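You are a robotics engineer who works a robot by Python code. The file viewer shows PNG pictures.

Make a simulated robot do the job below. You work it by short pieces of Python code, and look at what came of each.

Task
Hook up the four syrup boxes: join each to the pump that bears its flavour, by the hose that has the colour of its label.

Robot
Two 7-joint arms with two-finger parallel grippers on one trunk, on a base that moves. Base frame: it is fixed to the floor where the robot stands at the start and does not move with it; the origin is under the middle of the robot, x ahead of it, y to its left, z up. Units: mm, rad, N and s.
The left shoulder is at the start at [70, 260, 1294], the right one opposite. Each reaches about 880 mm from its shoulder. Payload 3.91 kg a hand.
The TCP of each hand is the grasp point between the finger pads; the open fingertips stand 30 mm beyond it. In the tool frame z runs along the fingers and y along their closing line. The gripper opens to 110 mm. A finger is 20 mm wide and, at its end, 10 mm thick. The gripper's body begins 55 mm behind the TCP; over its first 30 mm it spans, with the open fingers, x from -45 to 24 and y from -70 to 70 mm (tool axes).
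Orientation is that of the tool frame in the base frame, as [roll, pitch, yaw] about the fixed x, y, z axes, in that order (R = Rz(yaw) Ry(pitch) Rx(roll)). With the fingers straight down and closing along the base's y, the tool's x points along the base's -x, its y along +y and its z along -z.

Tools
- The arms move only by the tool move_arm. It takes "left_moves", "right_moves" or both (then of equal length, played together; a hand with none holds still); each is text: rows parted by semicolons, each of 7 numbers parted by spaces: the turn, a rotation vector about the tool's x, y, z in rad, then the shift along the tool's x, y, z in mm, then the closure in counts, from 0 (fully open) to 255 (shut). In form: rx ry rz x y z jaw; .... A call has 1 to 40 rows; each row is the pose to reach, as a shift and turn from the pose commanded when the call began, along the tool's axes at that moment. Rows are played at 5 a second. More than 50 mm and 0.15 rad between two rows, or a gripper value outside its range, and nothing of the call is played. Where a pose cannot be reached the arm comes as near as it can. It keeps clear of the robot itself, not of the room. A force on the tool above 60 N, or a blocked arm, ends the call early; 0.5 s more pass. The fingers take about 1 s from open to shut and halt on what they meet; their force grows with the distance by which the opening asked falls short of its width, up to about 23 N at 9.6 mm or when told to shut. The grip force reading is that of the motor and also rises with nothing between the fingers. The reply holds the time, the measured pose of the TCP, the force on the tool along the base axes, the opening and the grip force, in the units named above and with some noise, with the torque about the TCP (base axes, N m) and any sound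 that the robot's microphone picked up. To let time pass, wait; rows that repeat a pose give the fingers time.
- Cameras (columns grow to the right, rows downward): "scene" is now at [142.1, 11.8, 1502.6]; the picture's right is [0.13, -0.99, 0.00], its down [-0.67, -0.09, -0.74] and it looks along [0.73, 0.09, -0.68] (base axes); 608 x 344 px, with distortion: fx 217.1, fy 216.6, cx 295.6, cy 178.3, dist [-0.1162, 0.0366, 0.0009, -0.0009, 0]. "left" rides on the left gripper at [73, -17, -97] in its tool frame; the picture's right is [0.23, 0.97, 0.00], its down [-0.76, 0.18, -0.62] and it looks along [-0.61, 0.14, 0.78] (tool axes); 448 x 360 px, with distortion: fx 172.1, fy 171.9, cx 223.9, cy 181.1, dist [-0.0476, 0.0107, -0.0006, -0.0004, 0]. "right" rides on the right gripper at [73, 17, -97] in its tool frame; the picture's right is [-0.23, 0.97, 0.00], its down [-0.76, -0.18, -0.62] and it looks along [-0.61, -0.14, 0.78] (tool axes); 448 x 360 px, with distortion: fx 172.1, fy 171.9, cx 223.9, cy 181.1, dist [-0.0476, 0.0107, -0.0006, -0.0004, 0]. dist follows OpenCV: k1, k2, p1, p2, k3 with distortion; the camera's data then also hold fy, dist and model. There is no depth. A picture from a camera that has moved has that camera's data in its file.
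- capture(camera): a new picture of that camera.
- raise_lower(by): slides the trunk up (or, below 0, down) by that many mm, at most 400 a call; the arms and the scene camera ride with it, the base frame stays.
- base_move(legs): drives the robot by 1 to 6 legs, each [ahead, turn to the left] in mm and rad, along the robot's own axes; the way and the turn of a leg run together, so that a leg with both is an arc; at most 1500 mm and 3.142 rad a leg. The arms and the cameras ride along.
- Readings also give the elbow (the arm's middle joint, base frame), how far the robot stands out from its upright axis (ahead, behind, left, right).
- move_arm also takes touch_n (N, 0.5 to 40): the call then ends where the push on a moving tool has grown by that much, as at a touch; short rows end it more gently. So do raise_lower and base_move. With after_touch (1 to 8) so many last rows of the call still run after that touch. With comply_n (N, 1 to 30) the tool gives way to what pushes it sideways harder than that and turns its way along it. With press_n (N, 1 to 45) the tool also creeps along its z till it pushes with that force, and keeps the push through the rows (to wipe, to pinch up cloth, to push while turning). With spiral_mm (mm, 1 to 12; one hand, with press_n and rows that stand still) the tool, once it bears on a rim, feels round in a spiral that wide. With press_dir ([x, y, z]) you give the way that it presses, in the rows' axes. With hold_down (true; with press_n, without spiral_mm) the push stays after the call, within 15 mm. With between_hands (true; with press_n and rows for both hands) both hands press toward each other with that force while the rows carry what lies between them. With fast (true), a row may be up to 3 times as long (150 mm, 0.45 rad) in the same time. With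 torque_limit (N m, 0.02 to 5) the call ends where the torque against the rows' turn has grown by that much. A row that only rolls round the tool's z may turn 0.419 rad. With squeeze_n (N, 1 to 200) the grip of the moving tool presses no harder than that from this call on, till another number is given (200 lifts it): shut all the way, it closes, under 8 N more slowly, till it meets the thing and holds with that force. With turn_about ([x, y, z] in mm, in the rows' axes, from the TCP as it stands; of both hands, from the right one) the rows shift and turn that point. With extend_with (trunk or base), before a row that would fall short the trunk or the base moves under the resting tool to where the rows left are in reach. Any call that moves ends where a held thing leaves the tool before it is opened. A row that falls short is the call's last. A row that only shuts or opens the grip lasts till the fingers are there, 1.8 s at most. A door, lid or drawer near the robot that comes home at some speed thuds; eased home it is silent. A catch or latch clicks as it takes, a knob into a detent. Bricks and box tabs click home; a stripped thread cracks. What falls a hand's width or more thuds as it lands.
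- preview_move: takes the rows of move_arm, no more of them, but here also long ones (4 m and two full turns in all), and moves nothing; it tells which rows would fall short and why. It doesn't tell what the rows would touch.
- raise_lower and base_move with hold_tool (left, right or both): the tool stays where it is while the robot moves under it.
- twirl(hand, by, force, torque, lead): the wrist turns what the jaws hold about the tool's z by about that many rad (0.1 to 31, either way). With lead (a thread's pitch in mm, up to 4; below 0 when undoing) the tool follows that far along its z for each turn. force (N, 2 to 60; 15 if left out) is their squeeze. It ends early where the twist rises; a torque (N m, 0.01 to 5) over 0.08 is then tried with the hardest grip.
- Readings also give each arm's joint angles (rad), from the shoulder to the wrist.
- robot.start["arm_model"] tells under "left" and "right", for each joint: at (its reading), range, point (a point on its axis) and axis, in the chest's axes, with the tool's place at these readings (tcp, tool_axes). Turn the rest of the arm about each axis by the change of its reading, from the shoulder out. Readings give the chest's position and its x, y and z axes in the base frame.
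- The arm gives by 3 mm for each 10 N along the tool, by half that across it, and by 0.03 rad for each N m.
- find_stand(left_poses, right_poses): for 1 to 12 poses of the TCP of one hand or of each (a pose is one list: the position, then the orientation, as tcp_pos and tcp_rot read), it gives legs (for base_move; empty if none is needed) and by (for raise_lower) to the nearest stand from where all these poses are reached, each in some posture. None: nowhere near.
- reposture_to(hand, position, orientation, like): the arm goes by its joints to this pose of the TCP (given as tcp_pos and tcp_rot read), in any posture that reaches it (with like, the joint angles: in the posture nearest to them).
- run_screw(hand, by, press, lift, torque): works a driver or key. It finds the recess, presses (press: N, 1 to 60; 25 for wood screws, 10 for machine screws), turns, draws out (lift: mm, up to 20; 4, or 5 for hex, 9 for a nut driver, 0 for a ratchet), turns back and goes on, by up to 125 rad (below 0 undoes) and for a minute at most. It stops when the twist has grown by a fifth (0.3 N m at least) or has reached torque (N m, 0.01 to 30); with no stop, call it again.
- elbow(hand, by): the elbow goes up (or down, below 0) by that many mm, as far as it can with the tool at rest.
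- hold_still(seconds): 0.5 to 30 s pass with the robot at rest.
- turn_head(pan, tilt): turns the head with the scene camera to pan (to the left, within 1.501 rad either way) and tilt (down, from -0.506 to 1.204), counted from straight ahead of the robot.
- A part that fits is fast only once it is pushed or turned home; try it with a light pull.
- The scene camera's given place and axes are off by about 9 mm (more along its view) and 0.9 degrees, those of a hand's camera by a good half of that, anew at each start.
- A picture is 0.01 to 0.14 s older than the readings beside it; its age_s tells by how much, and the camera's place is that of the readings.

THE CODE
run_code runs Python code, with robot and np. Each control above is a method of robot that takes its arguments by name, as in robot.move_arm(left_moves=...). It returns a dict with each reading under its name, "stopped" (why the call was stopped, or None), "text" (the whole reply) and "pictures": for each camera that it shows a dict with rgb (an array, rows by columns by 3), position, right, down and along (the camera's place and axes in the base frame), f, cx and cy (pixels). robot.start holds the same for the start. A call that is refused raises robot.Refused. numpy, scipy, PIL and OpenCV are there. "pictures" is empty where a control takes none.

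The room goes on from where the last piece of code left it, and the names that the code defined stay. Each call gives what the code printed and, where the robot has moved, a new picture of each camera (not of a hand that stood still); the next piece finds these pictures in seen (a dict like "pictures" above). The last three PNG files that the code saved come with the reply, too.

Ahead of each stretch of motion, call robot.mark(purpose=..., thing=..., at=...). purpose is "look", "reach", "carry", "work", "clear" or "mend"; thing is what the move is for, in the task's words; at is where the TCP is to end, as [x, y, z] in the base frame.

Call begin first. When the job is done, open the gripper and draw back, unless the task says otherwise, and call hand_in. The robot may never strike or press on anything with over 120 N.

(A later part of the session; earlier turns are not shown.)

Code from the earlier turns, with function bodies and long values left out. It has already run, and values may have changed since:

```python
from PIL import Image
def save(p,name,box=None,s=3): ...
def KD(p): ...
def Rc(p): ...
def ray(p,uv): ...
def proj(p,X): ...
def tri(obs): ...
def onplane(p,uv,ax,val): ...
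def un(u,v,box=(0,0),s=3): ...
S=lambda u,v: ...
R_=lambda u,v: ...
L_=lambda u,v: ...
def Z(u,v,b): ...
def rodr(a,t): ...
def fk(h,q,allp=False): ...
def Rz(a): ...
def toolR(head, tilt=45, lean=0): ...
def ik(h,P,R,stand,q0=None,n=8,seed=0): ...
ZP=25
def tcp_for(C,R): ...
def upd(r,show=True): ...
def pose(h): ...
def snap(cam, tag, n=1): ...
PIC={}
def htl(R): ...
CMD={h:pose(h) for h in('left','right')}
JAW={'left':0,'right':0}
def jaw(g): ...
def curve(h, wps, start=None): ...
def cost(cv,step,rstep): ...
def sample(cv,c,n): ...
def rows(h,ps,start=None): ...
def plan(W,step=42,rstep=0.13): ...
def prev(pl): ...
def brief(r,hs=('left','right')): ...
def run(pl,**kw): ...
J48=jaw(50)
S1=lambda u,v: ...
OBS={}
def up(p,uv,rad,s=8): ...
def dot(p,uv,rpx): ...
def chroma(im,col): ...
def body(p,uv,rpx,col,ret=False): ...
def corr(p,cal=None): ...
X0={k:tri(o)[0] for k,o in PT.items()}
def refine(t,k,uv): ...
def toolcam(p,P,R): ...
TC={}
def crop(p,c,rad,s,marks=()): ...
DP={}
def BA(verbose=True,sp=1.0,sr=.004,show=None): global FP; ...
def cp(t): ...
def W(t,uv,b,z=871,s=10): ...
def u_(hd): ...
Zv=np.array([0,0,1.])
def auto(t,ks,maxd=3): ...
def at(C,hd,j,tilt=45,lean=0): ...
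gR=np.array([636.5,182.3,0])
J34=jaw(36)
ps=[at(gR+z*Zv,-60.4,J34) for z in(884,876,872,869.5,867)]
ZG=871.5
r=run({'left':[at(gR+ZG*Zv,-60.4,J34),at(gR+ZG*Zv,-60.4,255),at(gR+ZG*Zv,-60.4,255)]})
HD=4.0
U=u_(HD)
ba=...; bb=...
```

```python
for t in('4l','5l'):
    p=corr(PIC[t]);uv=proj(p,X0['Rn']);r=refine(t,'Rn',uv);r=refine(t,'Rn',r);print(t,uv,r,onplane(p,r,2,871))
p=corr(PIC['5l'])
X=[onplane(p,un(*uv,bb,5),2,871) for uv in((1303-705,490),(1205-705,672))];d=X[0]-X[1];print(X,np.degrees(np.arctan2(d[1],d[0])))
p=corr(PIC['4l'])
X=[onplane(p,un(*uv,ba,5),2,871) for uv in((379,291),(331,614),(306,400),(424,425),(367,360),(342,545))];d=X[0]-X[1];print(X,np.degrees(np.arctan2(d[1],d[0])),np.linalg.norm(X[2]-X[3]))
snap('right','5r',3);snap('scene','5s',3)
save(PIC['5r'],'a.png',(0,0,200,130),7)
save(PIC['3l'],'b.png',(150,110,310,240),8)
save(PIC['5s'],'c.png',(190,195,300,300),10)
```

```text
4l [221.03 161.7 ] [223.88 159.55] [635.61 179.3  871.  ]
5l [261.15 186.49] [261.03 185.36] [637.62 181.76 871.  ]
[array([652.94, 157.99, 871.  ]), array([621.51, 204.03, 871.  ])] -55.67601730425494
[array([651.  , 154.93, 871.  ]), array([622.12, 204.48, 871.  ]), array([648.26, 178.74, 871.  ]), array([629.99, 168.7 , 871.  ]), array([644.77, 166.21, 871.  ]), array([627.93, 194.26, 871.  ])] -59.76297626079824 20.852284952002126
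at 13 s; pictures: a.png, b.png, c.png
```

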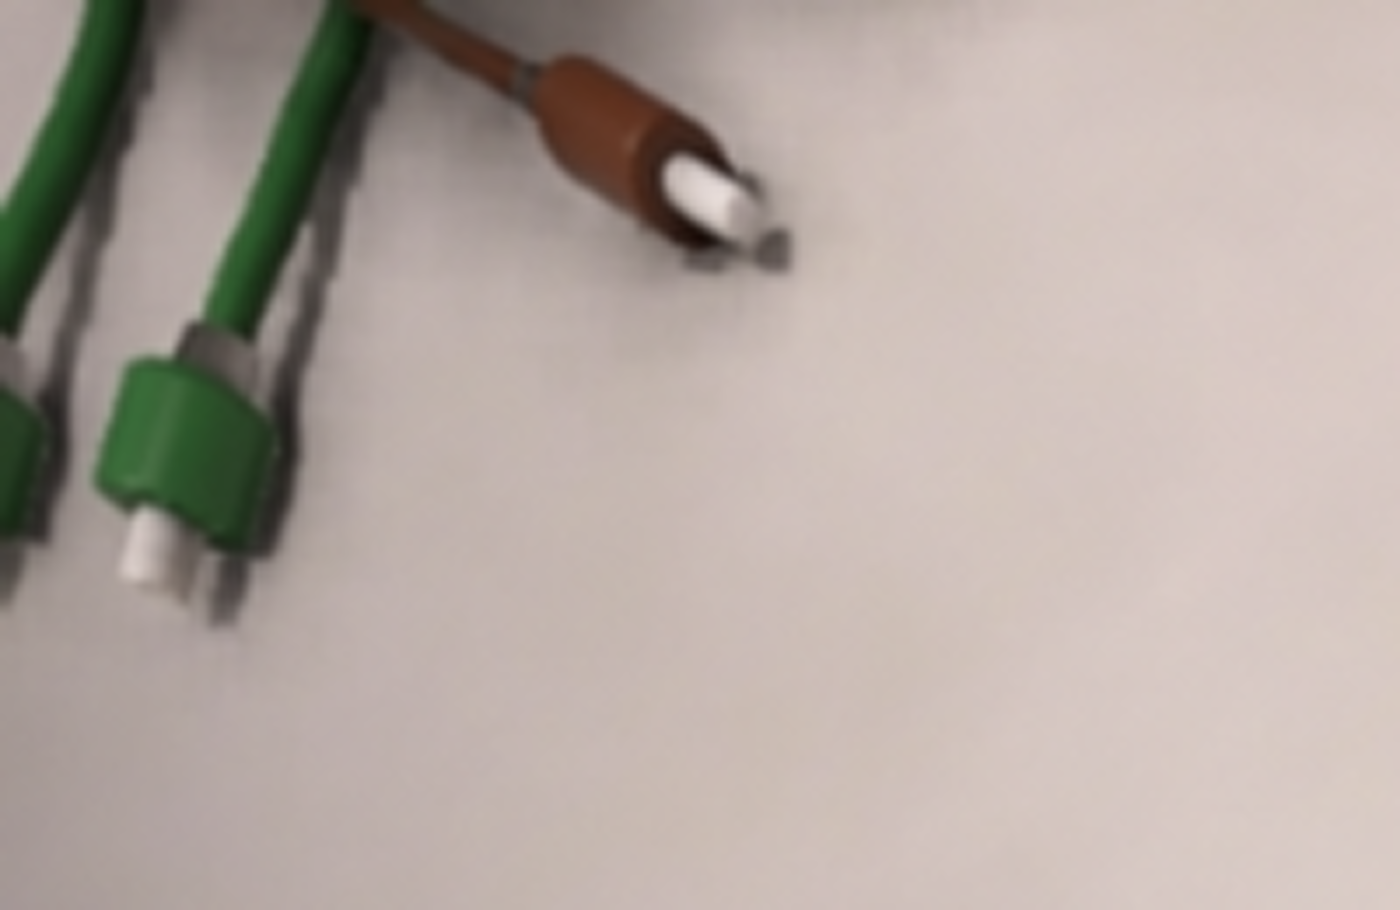

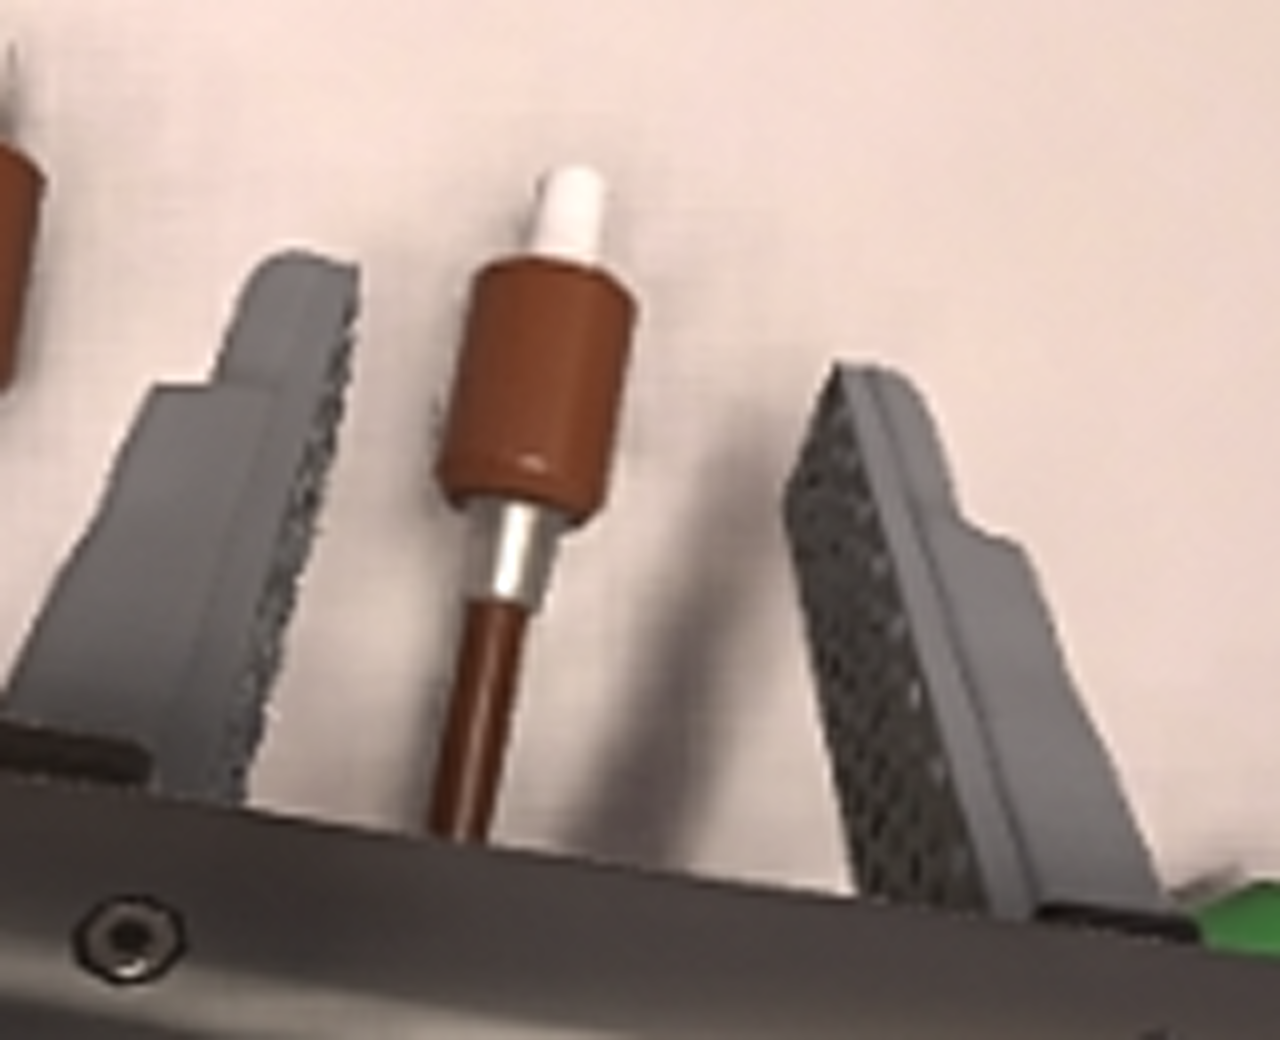

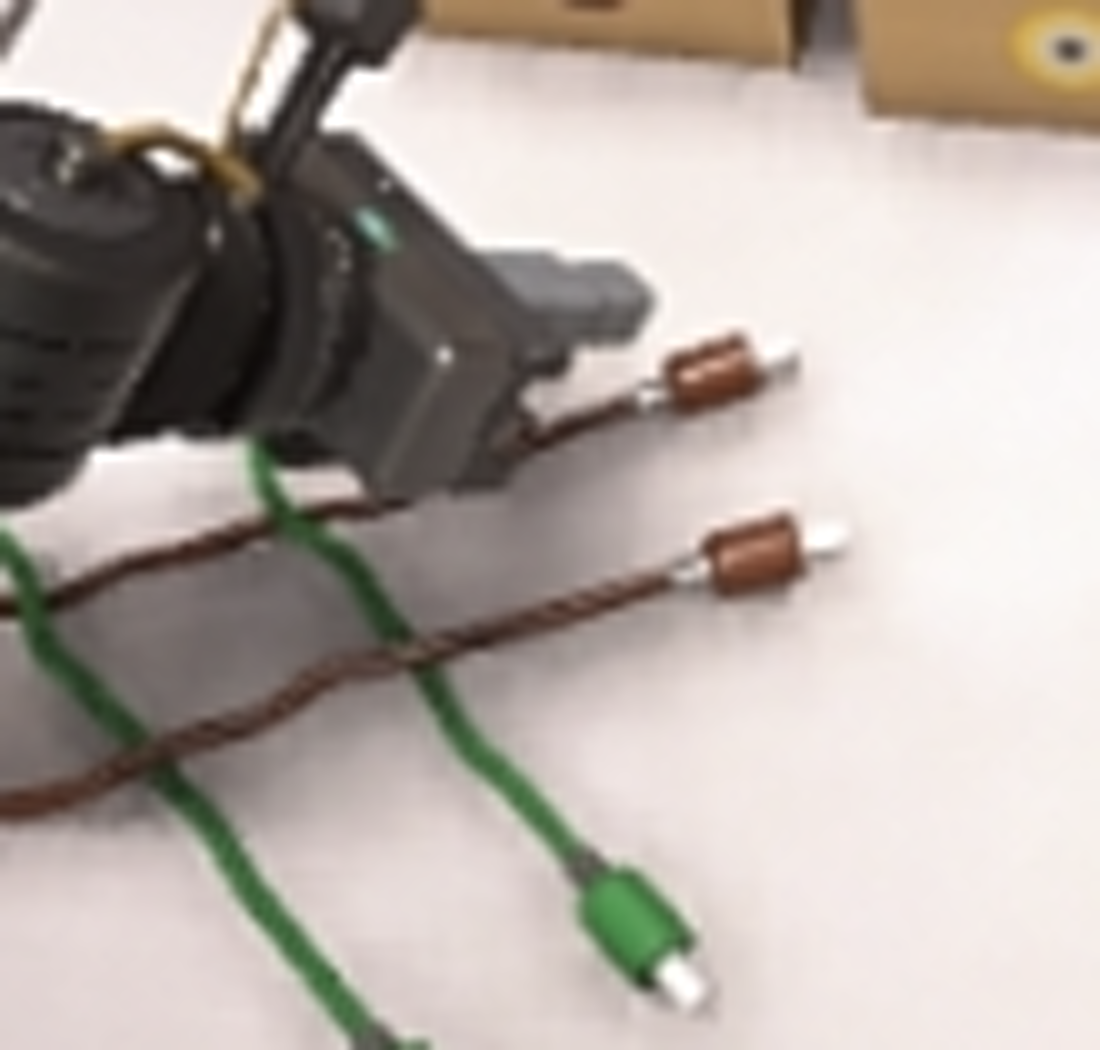

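```python
hd=-55.7;g=np.array([637.6,181.6,0])+2.5*u_(hd)
pl=plan({'left':[(g+905*Zv+[3,3,0],hd+2,45,jaw(44)),(g+878*Zv,hd,45,J34)]},step=32)
robot.mark(purpose='mend',thing='brown hose plug',at=at(g+870.5*Zv,hd,0)[0].round().tolist())
run(pl)
r=run({'left':[at(g+z*Zv,hd,J34) for z in(874,871,869.5,868)]},touch_n=3)
snap('left','6l',2);snap('right','6r',3)
P,R=CMD['left']
r=run({'left':[(P,R,255),(P,R,255),(P,R,255)]})
snap('left','7l',2);snap('right','7r',3)
a,ba=crop(PIC['6l'],(222,160),40,8);b,bb=crop(PIC['7l'],(222,160),40,8)
c,bc=crop(PIC['6r'],(88,22),40,8);d,bd=crop(PIC['7r'],(88,22),40,8)
Image.fromarray(np.vstack([np.hstack([a,b]),np.hstack([c,d])[140:]])).save('a.png')
```

```text
left miss 1.0 mm 0.004 rad [ 0.2 -0.8  0.5]
t 14.7 stopped: None
left C [639.2 178.8 878.5] head,tilt [-55.6  44.9] F [0.5, 0.0, -0.8] T [-0.02, 0.01, 0.0] gap 36.3 0.0 q [ 1.24  0.83 -1.97  1.99 -0.2  -0.35 -1.88] elbow [453.8, 549.6, 1192.8]
  > left joints allow a turn about the tool's z of: [1.222, -5.061]
left miss 3.2 mm 0.004 rad [0.9 0.1 3.1]
t 16.0 stopped: stopped in row 4 (left hand): the force on the tool changed by as much as was asked; the commanded pose now lies on the row's line, as far along as the tool got
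left C [639.9 179.7 871.1] head,tilt [-55.6  44.9] F [0.5, 0.3, 0.2] T [0.0, 0.01, -0.02] gap 36.3 0.0 q [ 1.22  0.83 -1.97  1.98 -0.19 -0.34 -1.89] elbow [457.1, 547.4, 1191.1]
  > left joints allow a turn about the tool's z of: [1.222, -5.061]
  > stopped in row 4 (left hand): the force on the tool changed by as much as was asked; the commanded pose now lies on the row's line, as far along as the tool got
left miss 0.2 mm 0.000 rad [0.1 0.1 0.1]
t 17.1 stopped: None
left C [640.  179.8 871.2] head,tilt [-55.6  44.9] F [0.0, -0.1, 2.1] T [-0.01, -0.01, -0.04] gap 19.4 23.1 q [ 1.22  0.83 -1.97  1.98 -0.18 -0.34 -1.89] elbow [457.1, 547.4, 1191.1]
  > left joints allow a turn about the tool's z of: [1.222, -5.061]
at 17 s; pictures: scene, left, a.png
```

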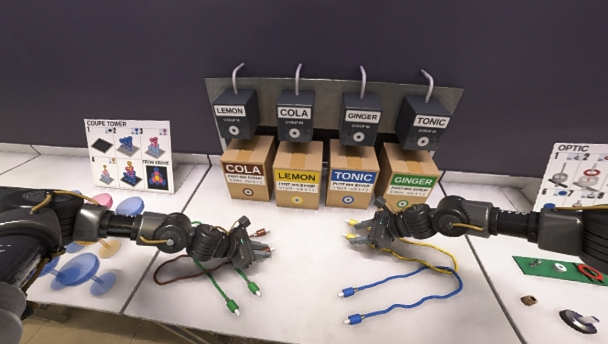

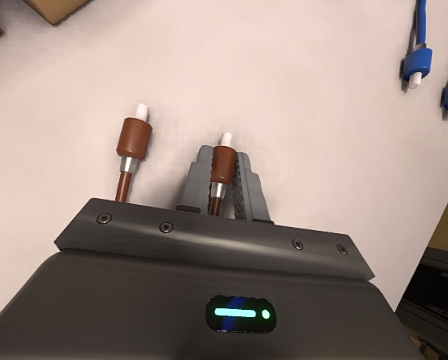

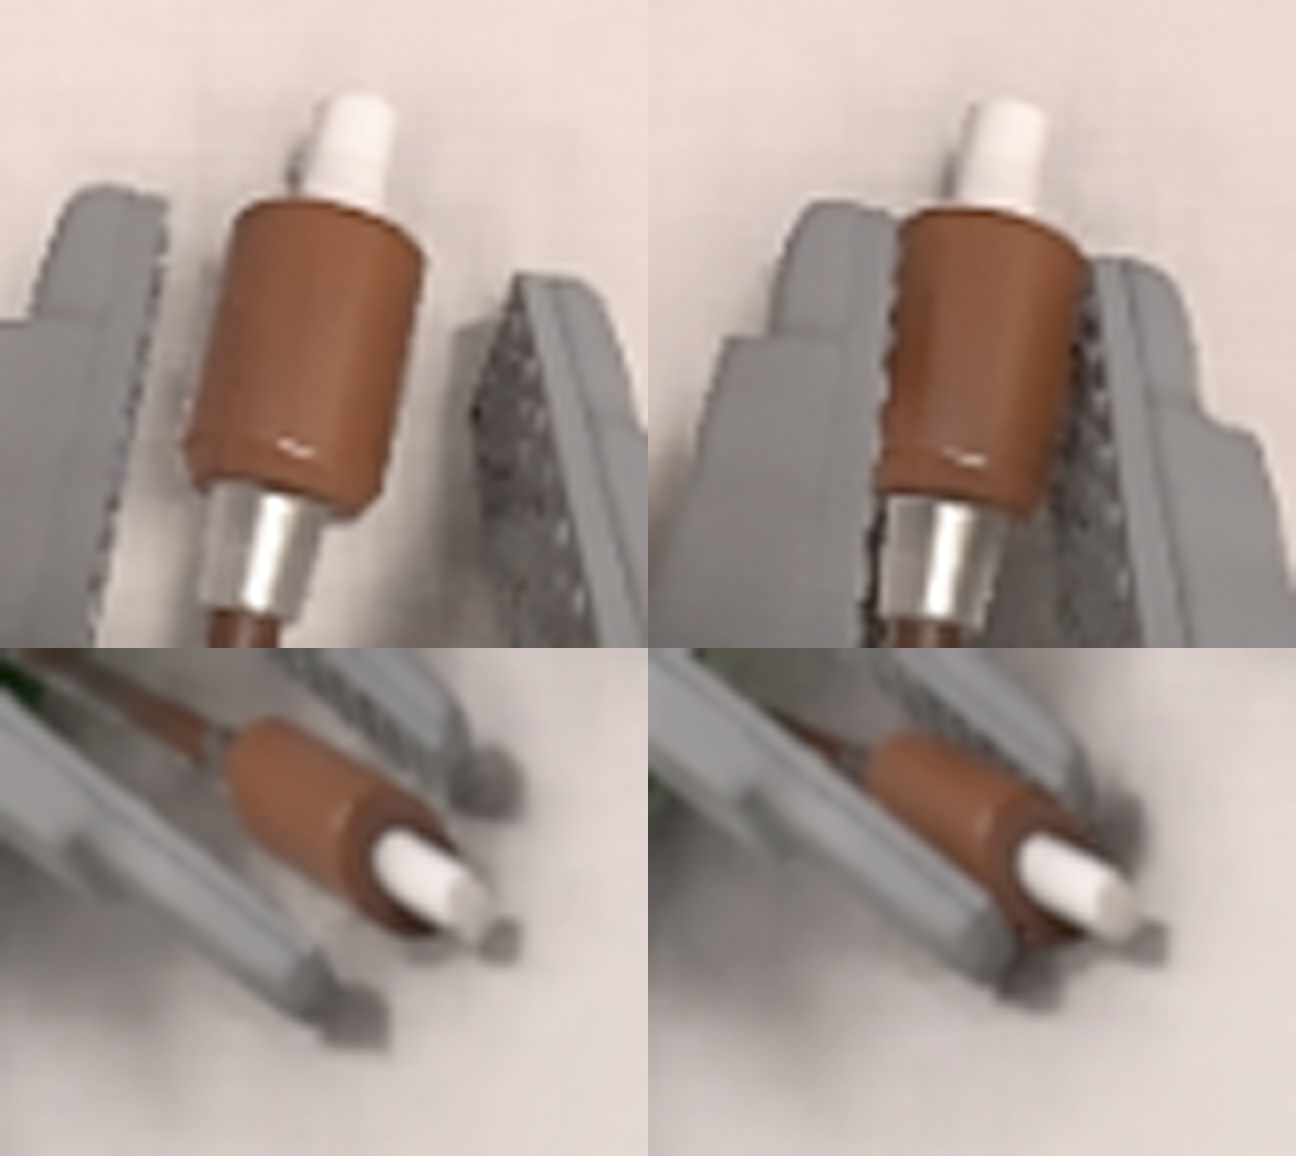

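```python
P,R=CMD['left']
robot.mark(purpose='carry',thing='brown hose to COLA box',at=(P+35*Zv).round().tolist())
r=run({'left':[(P+z*Zv,R,255) for z in(2,6,12,20,28,35)]})
snap('left','8l',2);snap('right','8r',3)
a,ba=crop(PIC['7l'],(222,160),40,8);b,bb=crop(PIC['8l'],(222,160),40,8)
c,bc=crop(PIC['7r'],(80,22),40,8);d,bd=crop(PIC['8r'],(80,22),40,8)
Image.fromarray(np.vstack([np.hstack([a,b]),np.hstack([c,d])[140:]])).save('a.png')
```

```text
left miss 1.9 mm 0.003 rad [-0.7  1.7 -0.4]
t 18.8 stopped: None
left C [639.2 181.3 905.7] head,tilt [-55.6  45. ] F [0.3, 1.1, 0.3] T [0.03, -0.04, 0.0] gap 19.4 23.7 q [ 1.3   0.86 -1.95  2.05 -0.26 -0.35 -1.82] elbow [457.4, 554.4, 1211.8]
  > left joints allow a turn about the tool's z of: [1.222, -4.887]
at 19 s; pictures: scene, left, a.png
```

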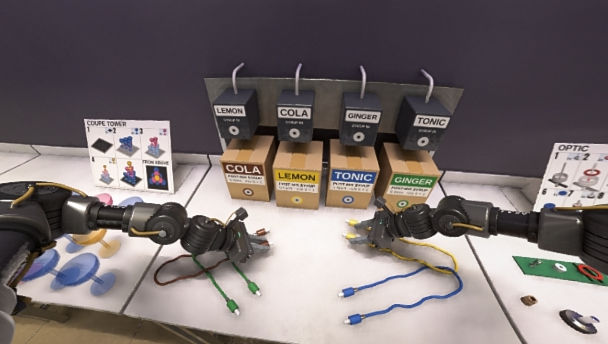

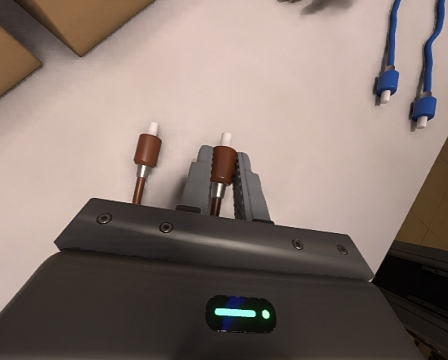

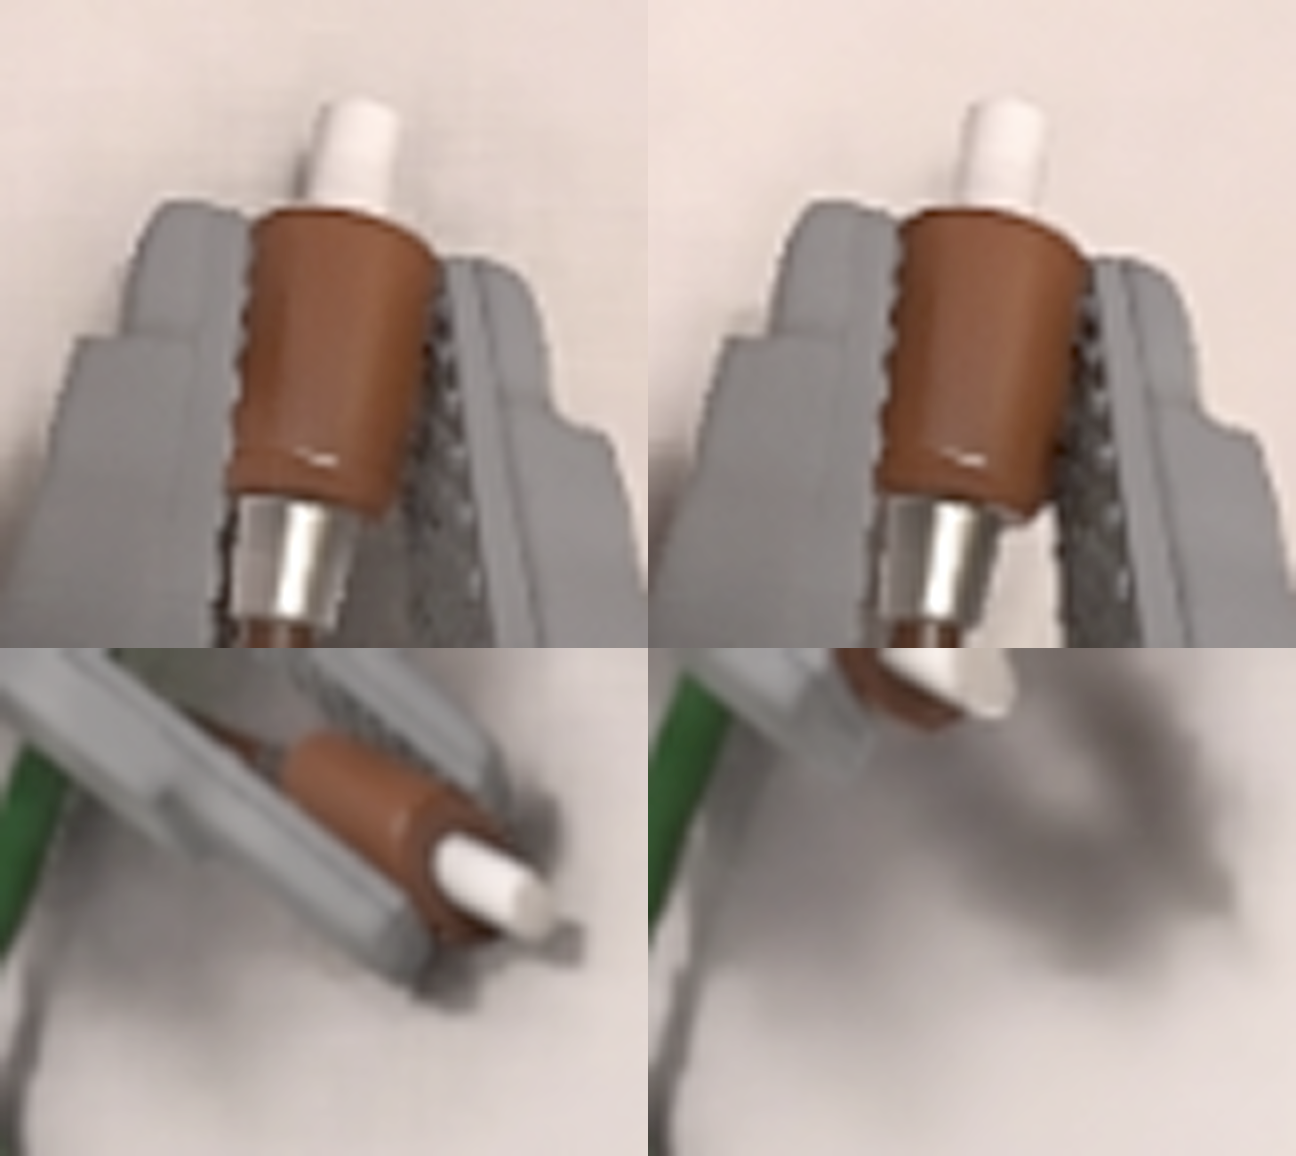

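```python
pre=X0['bC']-54*U+0.5*Zv
pl=plan({'left':[((705,262,925),-24,45,255),(pre,HD,45,255)]},step=14,rstep=.07)
robot.mark(purpose='carry',thing='brown hose to COLA box',at=pl['left'][-1][0].round().tolist())
r=run(pl);snap('left','9l',3)
a,ba=crop(PIC['8l'],(222,130),75,5);b,bb=crop(PIC['9l'],(222,130),75,5);print(ba,bb)
Image.fromarray(np.hstack([a,b])).save('a.png')
```

```text
left miss 1.6 mm 0.003 rad [ 1.6  0.4 -0.2]
t 22.8 stopped: None
left C [790.9 304.8 908.6] head,tilt [ 3.9 45.1] F [-0.7, 0.8, -0.7] T [0.01, -0.05, -0.04] gap 19.5 22.9 q [ 1.32  0.71 -1.81  1.77 -0.6  -0.88 -0.89] elbow [495.9, 514.4, 1209.3]
  > left joints allow a turn about the tool's z of: [2.443, -6.283]
(147, 55) (147, 55)
at 23 s; pictures: scene, left, a.png
```

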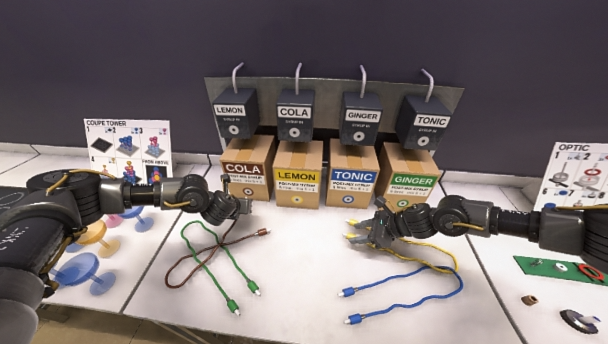

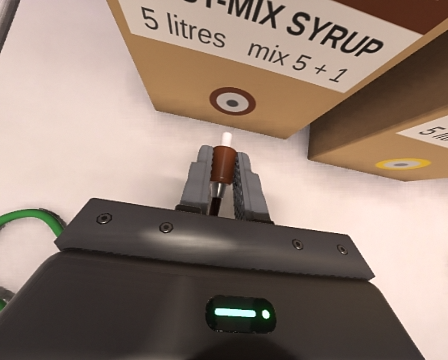

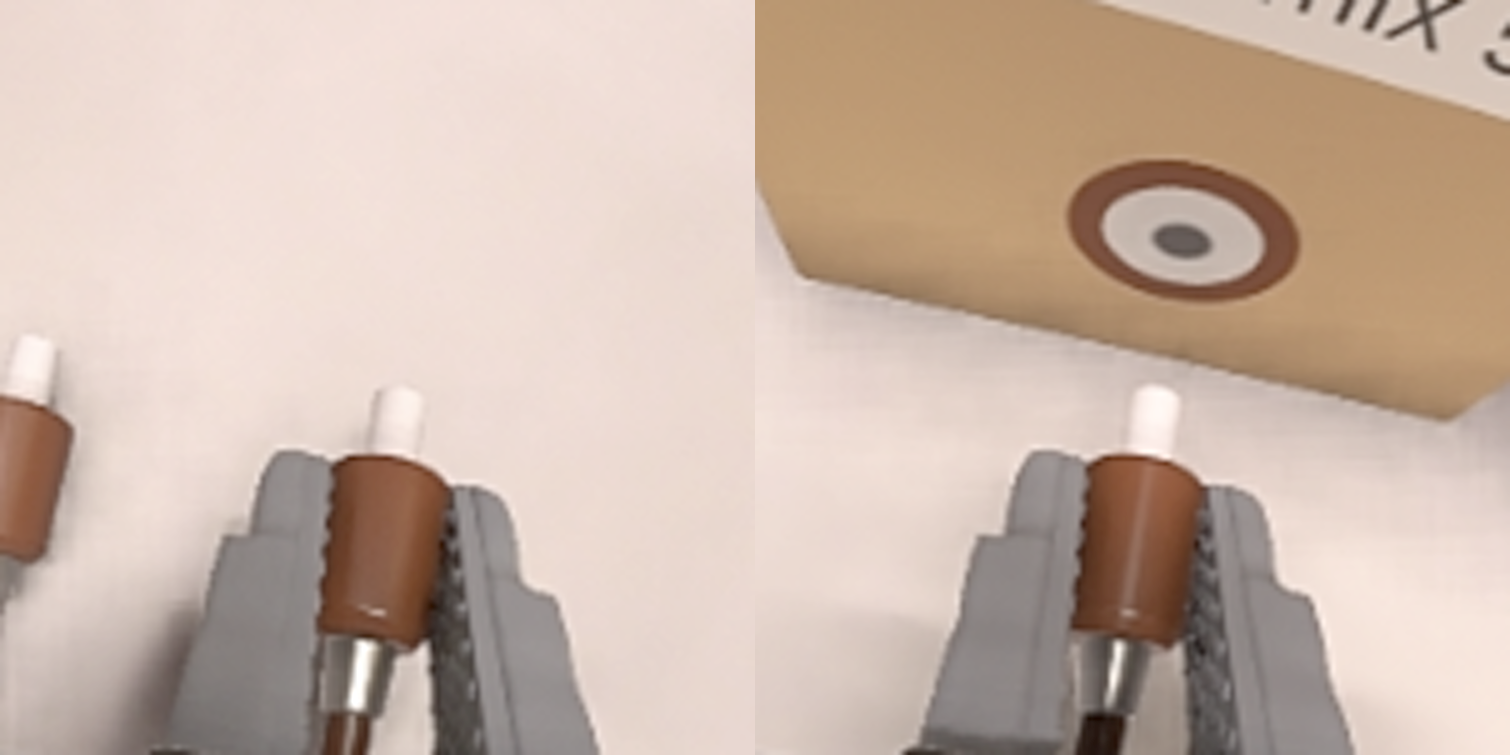

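```python
auto('9l',['bC','bL'],6)
X0['Rn_old']=X0['Rn'].copy()
BA(False,show=['bC','bL','bT','bG','Rf','Yn'])
print(DP['9l'])
def rel(t,h,uv,dz=-0.4):
    # where a pixel on the held plug's axis lies from C: ahead, left, up (tool at 45 deg)
    q=corr(TC[h]);R=toolR(0,45);C=np.array([0,0,ZP]);o,d=ray(q,uv);o=R@(o-C);d=R@d
    return o+d*(dz-o[2])/d[2]
print('tip',rel('9l','left',un(1157-755,388,bb,5)),'nose mid',rel('9l','left',un(1154-755,425,bb,5)),'ferrule end',rel('9l','left',un(1105-755,714,bb,5)))
P,R=pose('left');C=P+R[:,2]*ZP
print('socket rel',Rz(np.radians(-HD))@(X0['bC']-C), rel('9l','left',OBS[('9l','bC')],X0['bC'][2]-C[2]))
print('box edge',[onplane(cp('9l'),un(u-755,v,bb,5),2,860.6) for u,v in((803,276),(1447,421))])
```

```text
9l bC [230.51 102.79] [ 1.47 -0.02] True
9l bL [398.9 164.4] [ 1.74 -0.13] True
scene [ 6.44 -0.94  7.37] [0.07 0.58 0.97]
left [ 1.04  0.27 -3.59] [ 0.29 -0.08  0.46]
right [-1.34 -0.63  0.83] [ 0.22 -0.88 -0.29]
Rf [701.5 217.5 871.1] [0.8 0.7 1.2]
Yn [735.3 -85.8 870.8] [0.8 0.7 1.2]
bC [843.  307.7 908.6] [1.  0.8 1.1]
bG [ 881.5 -267.6  908.6] [1.3 1.1 1.1]
bL [835.3 117.1 908.7] [0.8 0.7 1.1]
bT [868.5 -67.5 908.5] [1.  0.8 1.1]
cost 52.73516530733061 finger [ 9.32 29.61  0.67]
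[-0.52  0.05  0.08 -0.   -0.    0.  ]
tip [26.38  0.13 -0.4 ] nose mid [19.61 -0.38 -0.4 ] ferrule end [-31.17   0.08  -0.4 ]
socket rel [52.23 -0.72  0.  ] [54.64 -0.05  0.  ]
box edge [array([839.05, 385.09, 860.6 ]), array([848.56, 230.21, 860.6 ])]
at 23 s; pictures: none, as the robot has not moved
```

```python
def Cof(h): P,R=CMD[h];return P+R[:,2]*ZP
def press(h,F,hd=HD,sp=4,n=3):
    P,R=CMD[h];d=R.T@u_(hd)
    kw=dict(spiral_mm=sp) if sp else {}
    return run({h:[(P,R,255)]*n},press_n=F,press_dir=d.round(4).tolist(),**kw)
S_=X0['bC']+0.4*Zv
robot.mark(purpose='work',thing='brown hose plug into COLA box',at=at(S_-11*U,HD,0)[0].round().tolist())
run({'left':[at(S_-d*U,HD,255) for d in(46,36,29)]})
r=press('left',15)
P,R=pose('left');print('C from socket',Rz(np.radians(-HD))@(P+R[:,2]*ZP-X0['bC']))
snap('left','10l',3)
a,ba=crop(PIC['9l'],(222,155),45,8);b,bb=crop(PIC['10l'],(222,155),45,8);print(ba,bb)
Image.fromarray(np.hstack([a,b])).save('a.png')
```

```text
left miss 1.0 mm 0.003 rad [-0.9  0.5 -0.1]
t 24.4 stopped: None
left C [813.3 306.2 908.9] head,tilt [ 3.9 45.1] F [0.4, 0.5, 0.4] T [0.0, -0.03, -0.06] gap 19.5 22.7 q [ 1.33  0.67 -1.82  1.67 -0.57 -0.82 -0.92] elbow [505.9, 505.2, 1215.1]
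  > left joints allow a turn about the tool's z of: [2.443, -6.283]
left miss 13.6 mm 0.017 rad [13.1  1.5  3. ]
t 30.4 stopped: stopped in row 3 (left hand): it sank and bears again, or is held from two sides; the commanded pose is now the measured one
left C [826.9 307.2 911.6] head,tilt [ 3.9 44.1] F [-3.0, -0.1, 0.6] T [0.01, -0.07, -0.03] gap 19.4 23.1 q [ 1.34  0.65 -1.79  1.62 -0.62 -0.78 -0.92] elbow [510.4, 496.4, 1214.2]
  > left joints allow a turn about the tool's z of: [2.443, -6.283]
  > the left tool went since the first touch: [9.3, 0.8, 3.7]
  > stopped in row 3 (left hand): it sank and bears again, or is held from two sides; the commanded pose is now the measured one
C from socket [-16.07   0.63   3.08]
(177, 110) (177, 110)
at 30 s; pictures: scene, left, a.png
```

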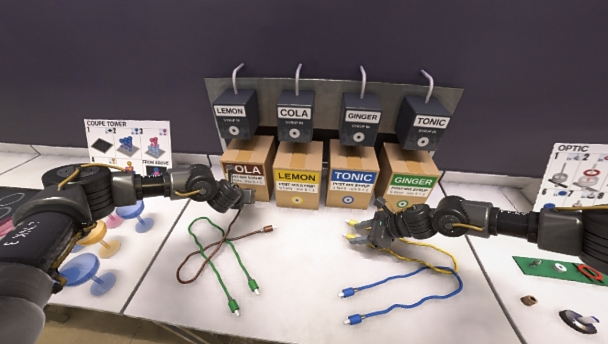

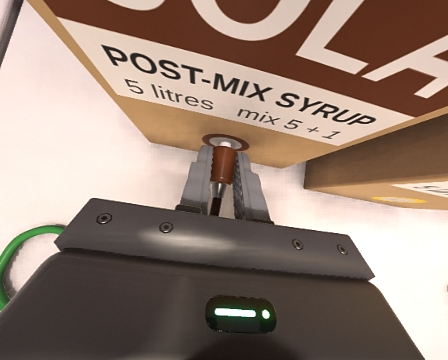

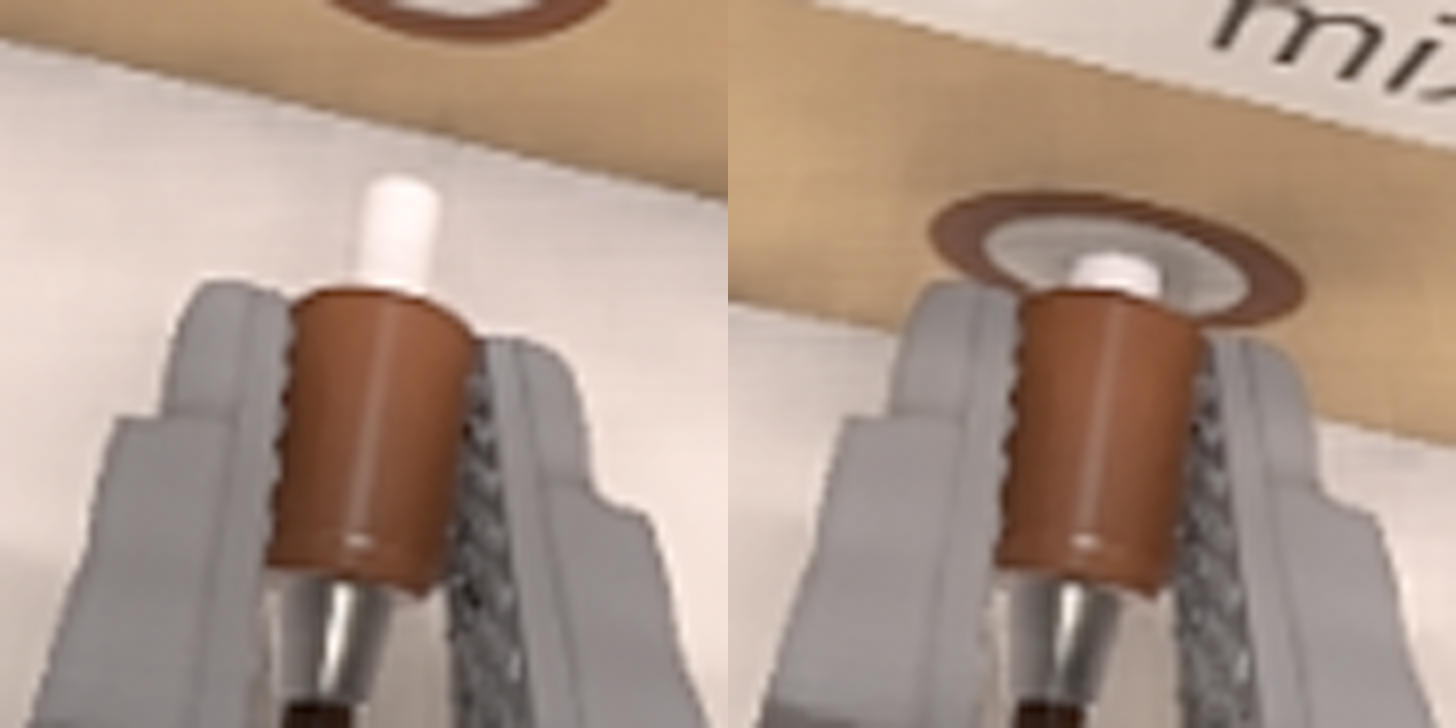

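```python
r=press('left',25,sp=0,n=8)
P,R=pose('left');print('C from socket',Rz(np.radians(-HD))@(P+R[:,2]*ZP-X0['bC']))
snap('left','11l',3)
a,ba=crop(PIC['10l'],(222,155),45,8);b,bb=crop(PIC['11l'],(222,155),45,8);print(ba,bb)
Image.fromarray(np.hstack([a,b])).save('a.png')
```

```text
left miss 7.6 mm 0.016 rad [7.6 0.  0.2]
t 32.4 stopped: None
left C [834.3 307.1 911.6] head,tilt [ 3.6 43.2] F [-21.1, 0.2, 1.9] T [0.01, 0.15, -0.07] gap 19.4 23.0 q [ 1.34  0.63 -1.79  1.57 -0.62 -0.73 -0.93] elbow [516.0, 489.3, 1214.3]
  > left joints allow a turn about the tool's z of: [2.443, -6.283]
  > heard: snap
C from socket [-8.76  0.05  3.02]
(177, 110) (177, 110)
at 32 s; pictures: scene, left, a.png
```

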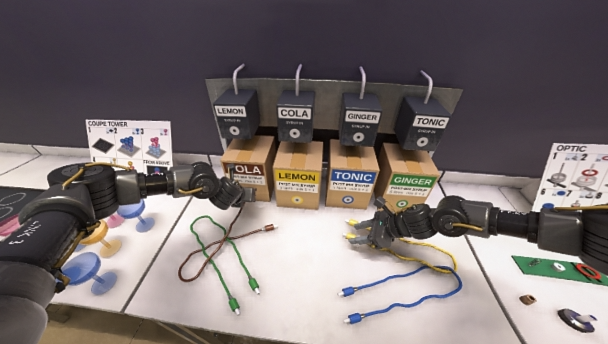

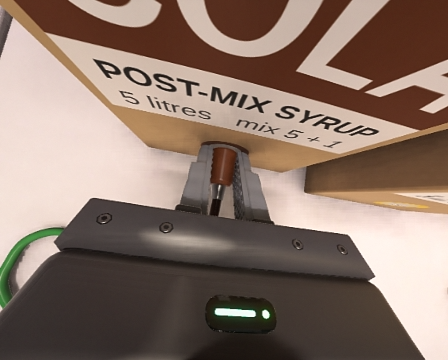

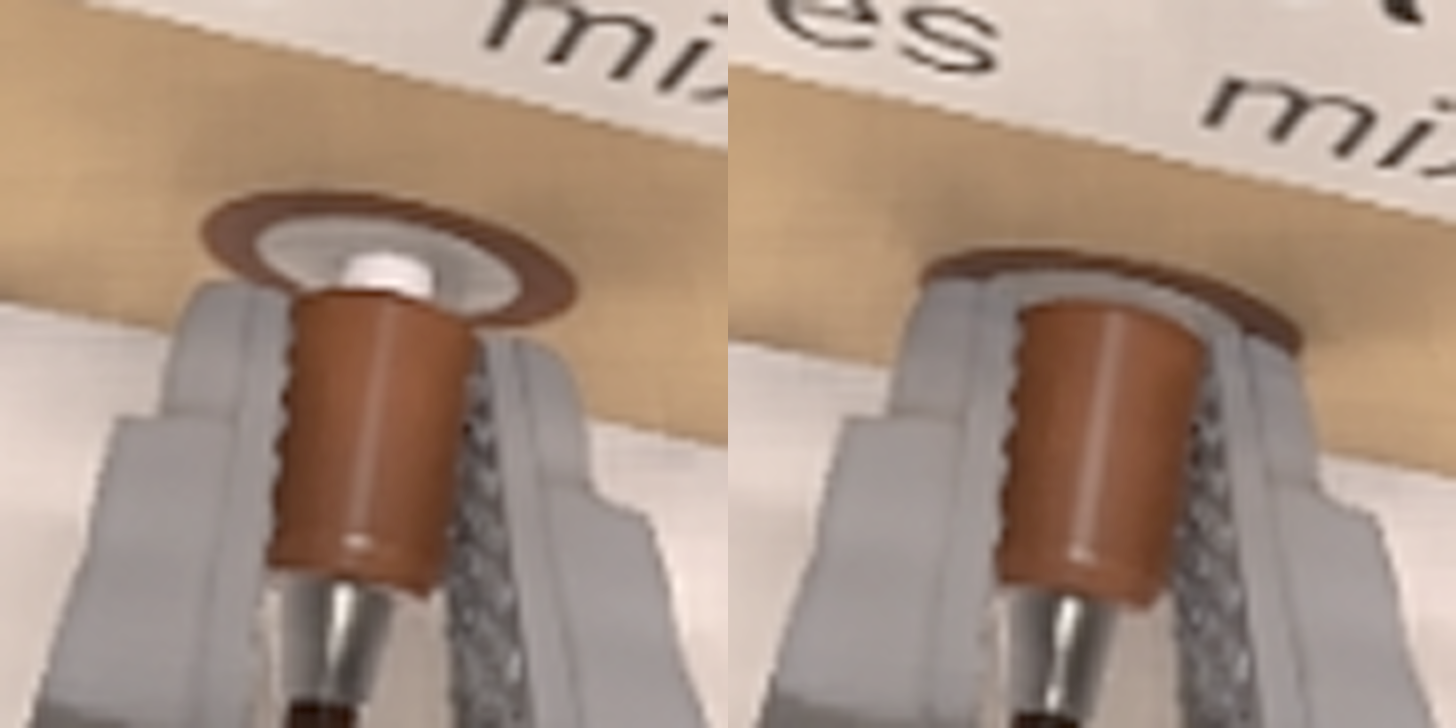

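```python
robot.mark(purpose='work',thing='brown hose plug: light pull',at=pose('left')[0].round().tolist())
r=upd(robot.hold_still(seconds=0.5),False);brief(r,('left',))
```

```text
t 32.9 stopped: None
left C [834.3 307.1 911.6] head,tilt [ 3.6 43.2] F [-20.2, 0.6, 1.9] T [-0.03, 0.17, -0.04] gap 19.4 22.8 q [ 1.34  0.63 -1.79  1.57 -0.62 -0.73 -0.93] elbow [516.0, 489.3, 1214.3]
at 33 s; pictures: scene
```

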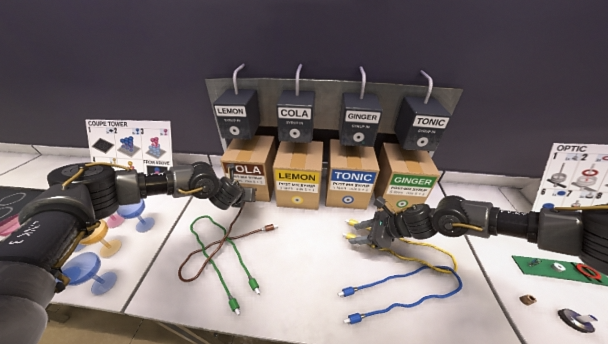

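```python
def back(h,ds,hd=HD,**kw):
    P,R=CMD[h];r=run({h:[(P-d*u_(hd),R,255) for d in ds]},**kw);CMD[h]=pose(h)
    P,R=pose(h);print('pull',np.dot(r[h+'_force'],u_(hd)).round(1));return r
r=back('left',[2,4,5,5,5])
```

```text
left miss 5.0 mm 0.006 rad [ 5.   0.3 -0.2]
t 33.9 stopped: None
left C [834.4 307.2 911.5] head,tilt [ 3.8 43.5] F [-10.8, 0.7, 0.7] T [-0.03, 0.1, -0.12] gap 19.4 22.8 q [ 1.34  0.64 -1.79  1.58 -0.62 -0.74 -0.93] elbow [512.6, 493.8, 1213.1]
  > left joints allow a turn about the tool's z of: [2.443, -6.283]
pull -10.7
at 34 s; pictures: scene
```

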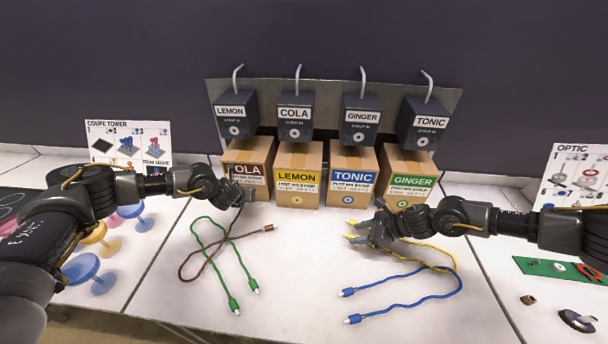

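```python
r=back('left',[3,6,8.5,8.5,8.5])
snap('left','12l',2)
a,ba=crop(PIC['11l'],(222,155),45,8);b,bb=crop(PIC['12l'],(222,155),45,8)
Image.fromarray(np.hstack([a,b])).save('a.png')
save(snap('scene','12s',2),'b.png',(140,150,480,335),4)
```

```text
left miss 8.3 mm 0.009 rad [ 8.3  0.5 -0.3]
t 35.0 stopped: None
left C [834.3 307.1 911.3] head,tilt [ 3.9 43.9] F [4.7, 1.7, -2.6] T [0.0, -0.1, -0.06] gap 19.4 23.0 q [ 1.34  0.64 -1.79  1.6  -0.61 -0.76 -0.93] elbow [512.4, 498.0, 1213.6]
  > left joints allow a turn about the tool's z of: [2.443, -6.283]
pull 4.8
at 35 s; pictures: scene, a.png, b.png
```

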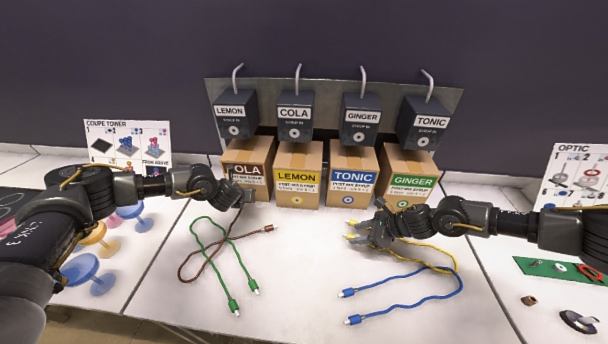

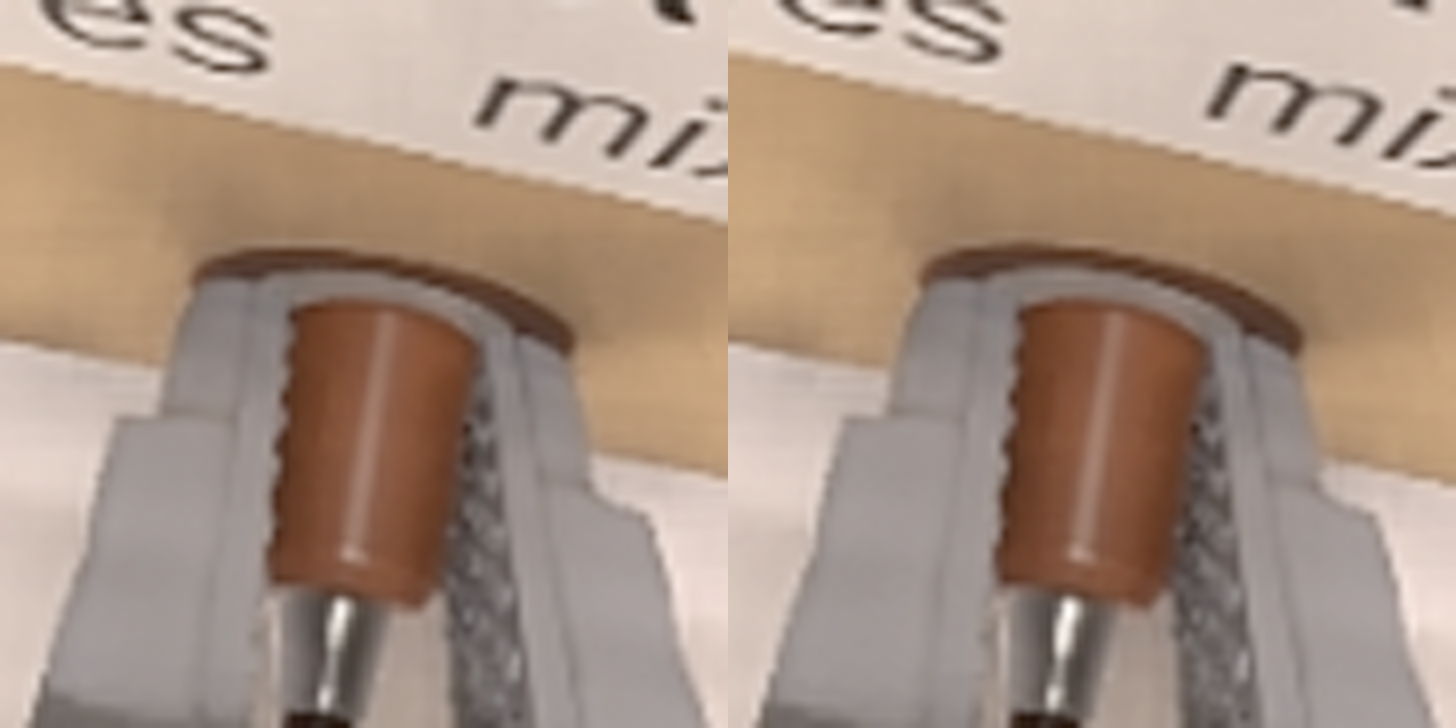

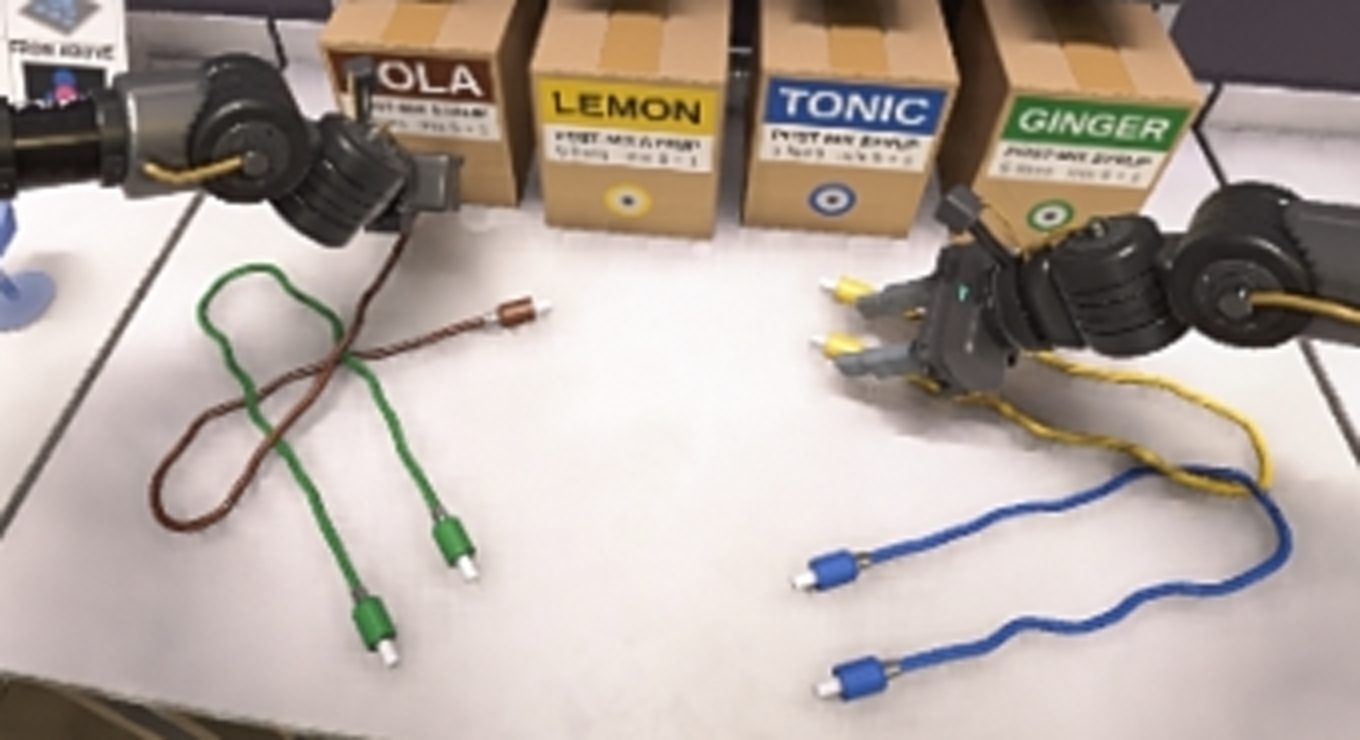

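```python
CL=Cof('left');J44=jaw(44)
P,R=CMD['left']
gY=np.array([736.4,-82.6,0]);hY=74.3
robot.mark(purpose='clear',thing='brown hose plug',at=[560,260,1040])
JAW['left']=J44
pl=plan({'left':[(CL+[-30,-2,42],HD,45,J44),((690,300,1010),-25,45,J48),((560,250,1025),-80,45,J48)]},step=40)
cv=curve('right',[(gY+880*Zv,hY,45,J34),(gY+872*Zv,hY,45,J34)]);n=len(pl['left'])+2
pr=sample(cv,cost(cv,40,.13),6)
pl={'left':[(P,R,J44)]*2+pl['left'],'right':[(*CMD['right'],J48)]*(n-6)+pr}
prev(pl)
r=run(pl)
robot.mark(purpose='reach',thing='yellow hose plug',at=at(gY+870.8*Zv,hY,0)[0].round().tolist())
r=run({'right':[at(gY+z*Zv,hY,J34) for z in(870.8,869.5,868.2)]},touch_n=3)
snap('right','13r',2)
a,ba=crop(PIC['13r'],(229,160),45,8);Image.fromarray(a).save('a.png');print(ba)
```

```text
17 rows; every row is in reach
left miss 5.7 mm 0.006 rad [-5.5 -0.  -1.3]
right miss 3.1 mm 0.008 rad [0.2 0.7 3. ]
t 39.9 stopped: None
left C [ 554.5  250.  1023.7] head,tilt [-79.7  45. ] F [-0.4, 0.6, 0.7] T [-0.03, -0.02, -0.03] gap 50.3 0.1 q [ 1.51  1.2  -1.74  2.25 -0.69  0.18 -1.99] elbow [357.2, 622.1, 1276.4]
right C [736.4 -81.8 875.1] head,tilt [74.7 45.2] F [-0.3, 0.2, -0.4] T [-0.01, 0.0, 0.02] gap 35.8 0.1 q [ 1.32  0.69 -1.95  1.64 -0.29  0.05 -1.95] elbow [566.0, -445.2, 1204.4]
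  > left joints allow a turn about the tool's z of: [0.873, -4.887]
  > right joints allow a turn about the tool's z of: [5.411, -1.222]
right miss 2.9 mm 0.006 rad [-0.5  1.3  2.5]
t 41.0 stopped: stopped in row 3 (right hand): the force on the tool changed by as much as was asked; the commanded pose now lies on the row's line, as far along as the tool got
right C [735.9 -81.2 870.8] head,tilt [74.1 45.2] F [-0.9, -0.3, 1.2] T [-0.01, 0.01, 0.02] gap 35.8 0.0 q [ 1.31  0.69 -1.95  1.63 -0.29  0.04 -1.95] elbow [563.9, -443.1, 1201.4]
  > right joints allow a turn about the tool's z of: [5.411, -1.222]
  > stopped in row 3 (right hand): the force on the tool changed by as much as was asked; the commanded pose now lies on the row's line, as far along as the tool got
(184, 115)
at 41 s; pictures: scene, right, left, a.png
```

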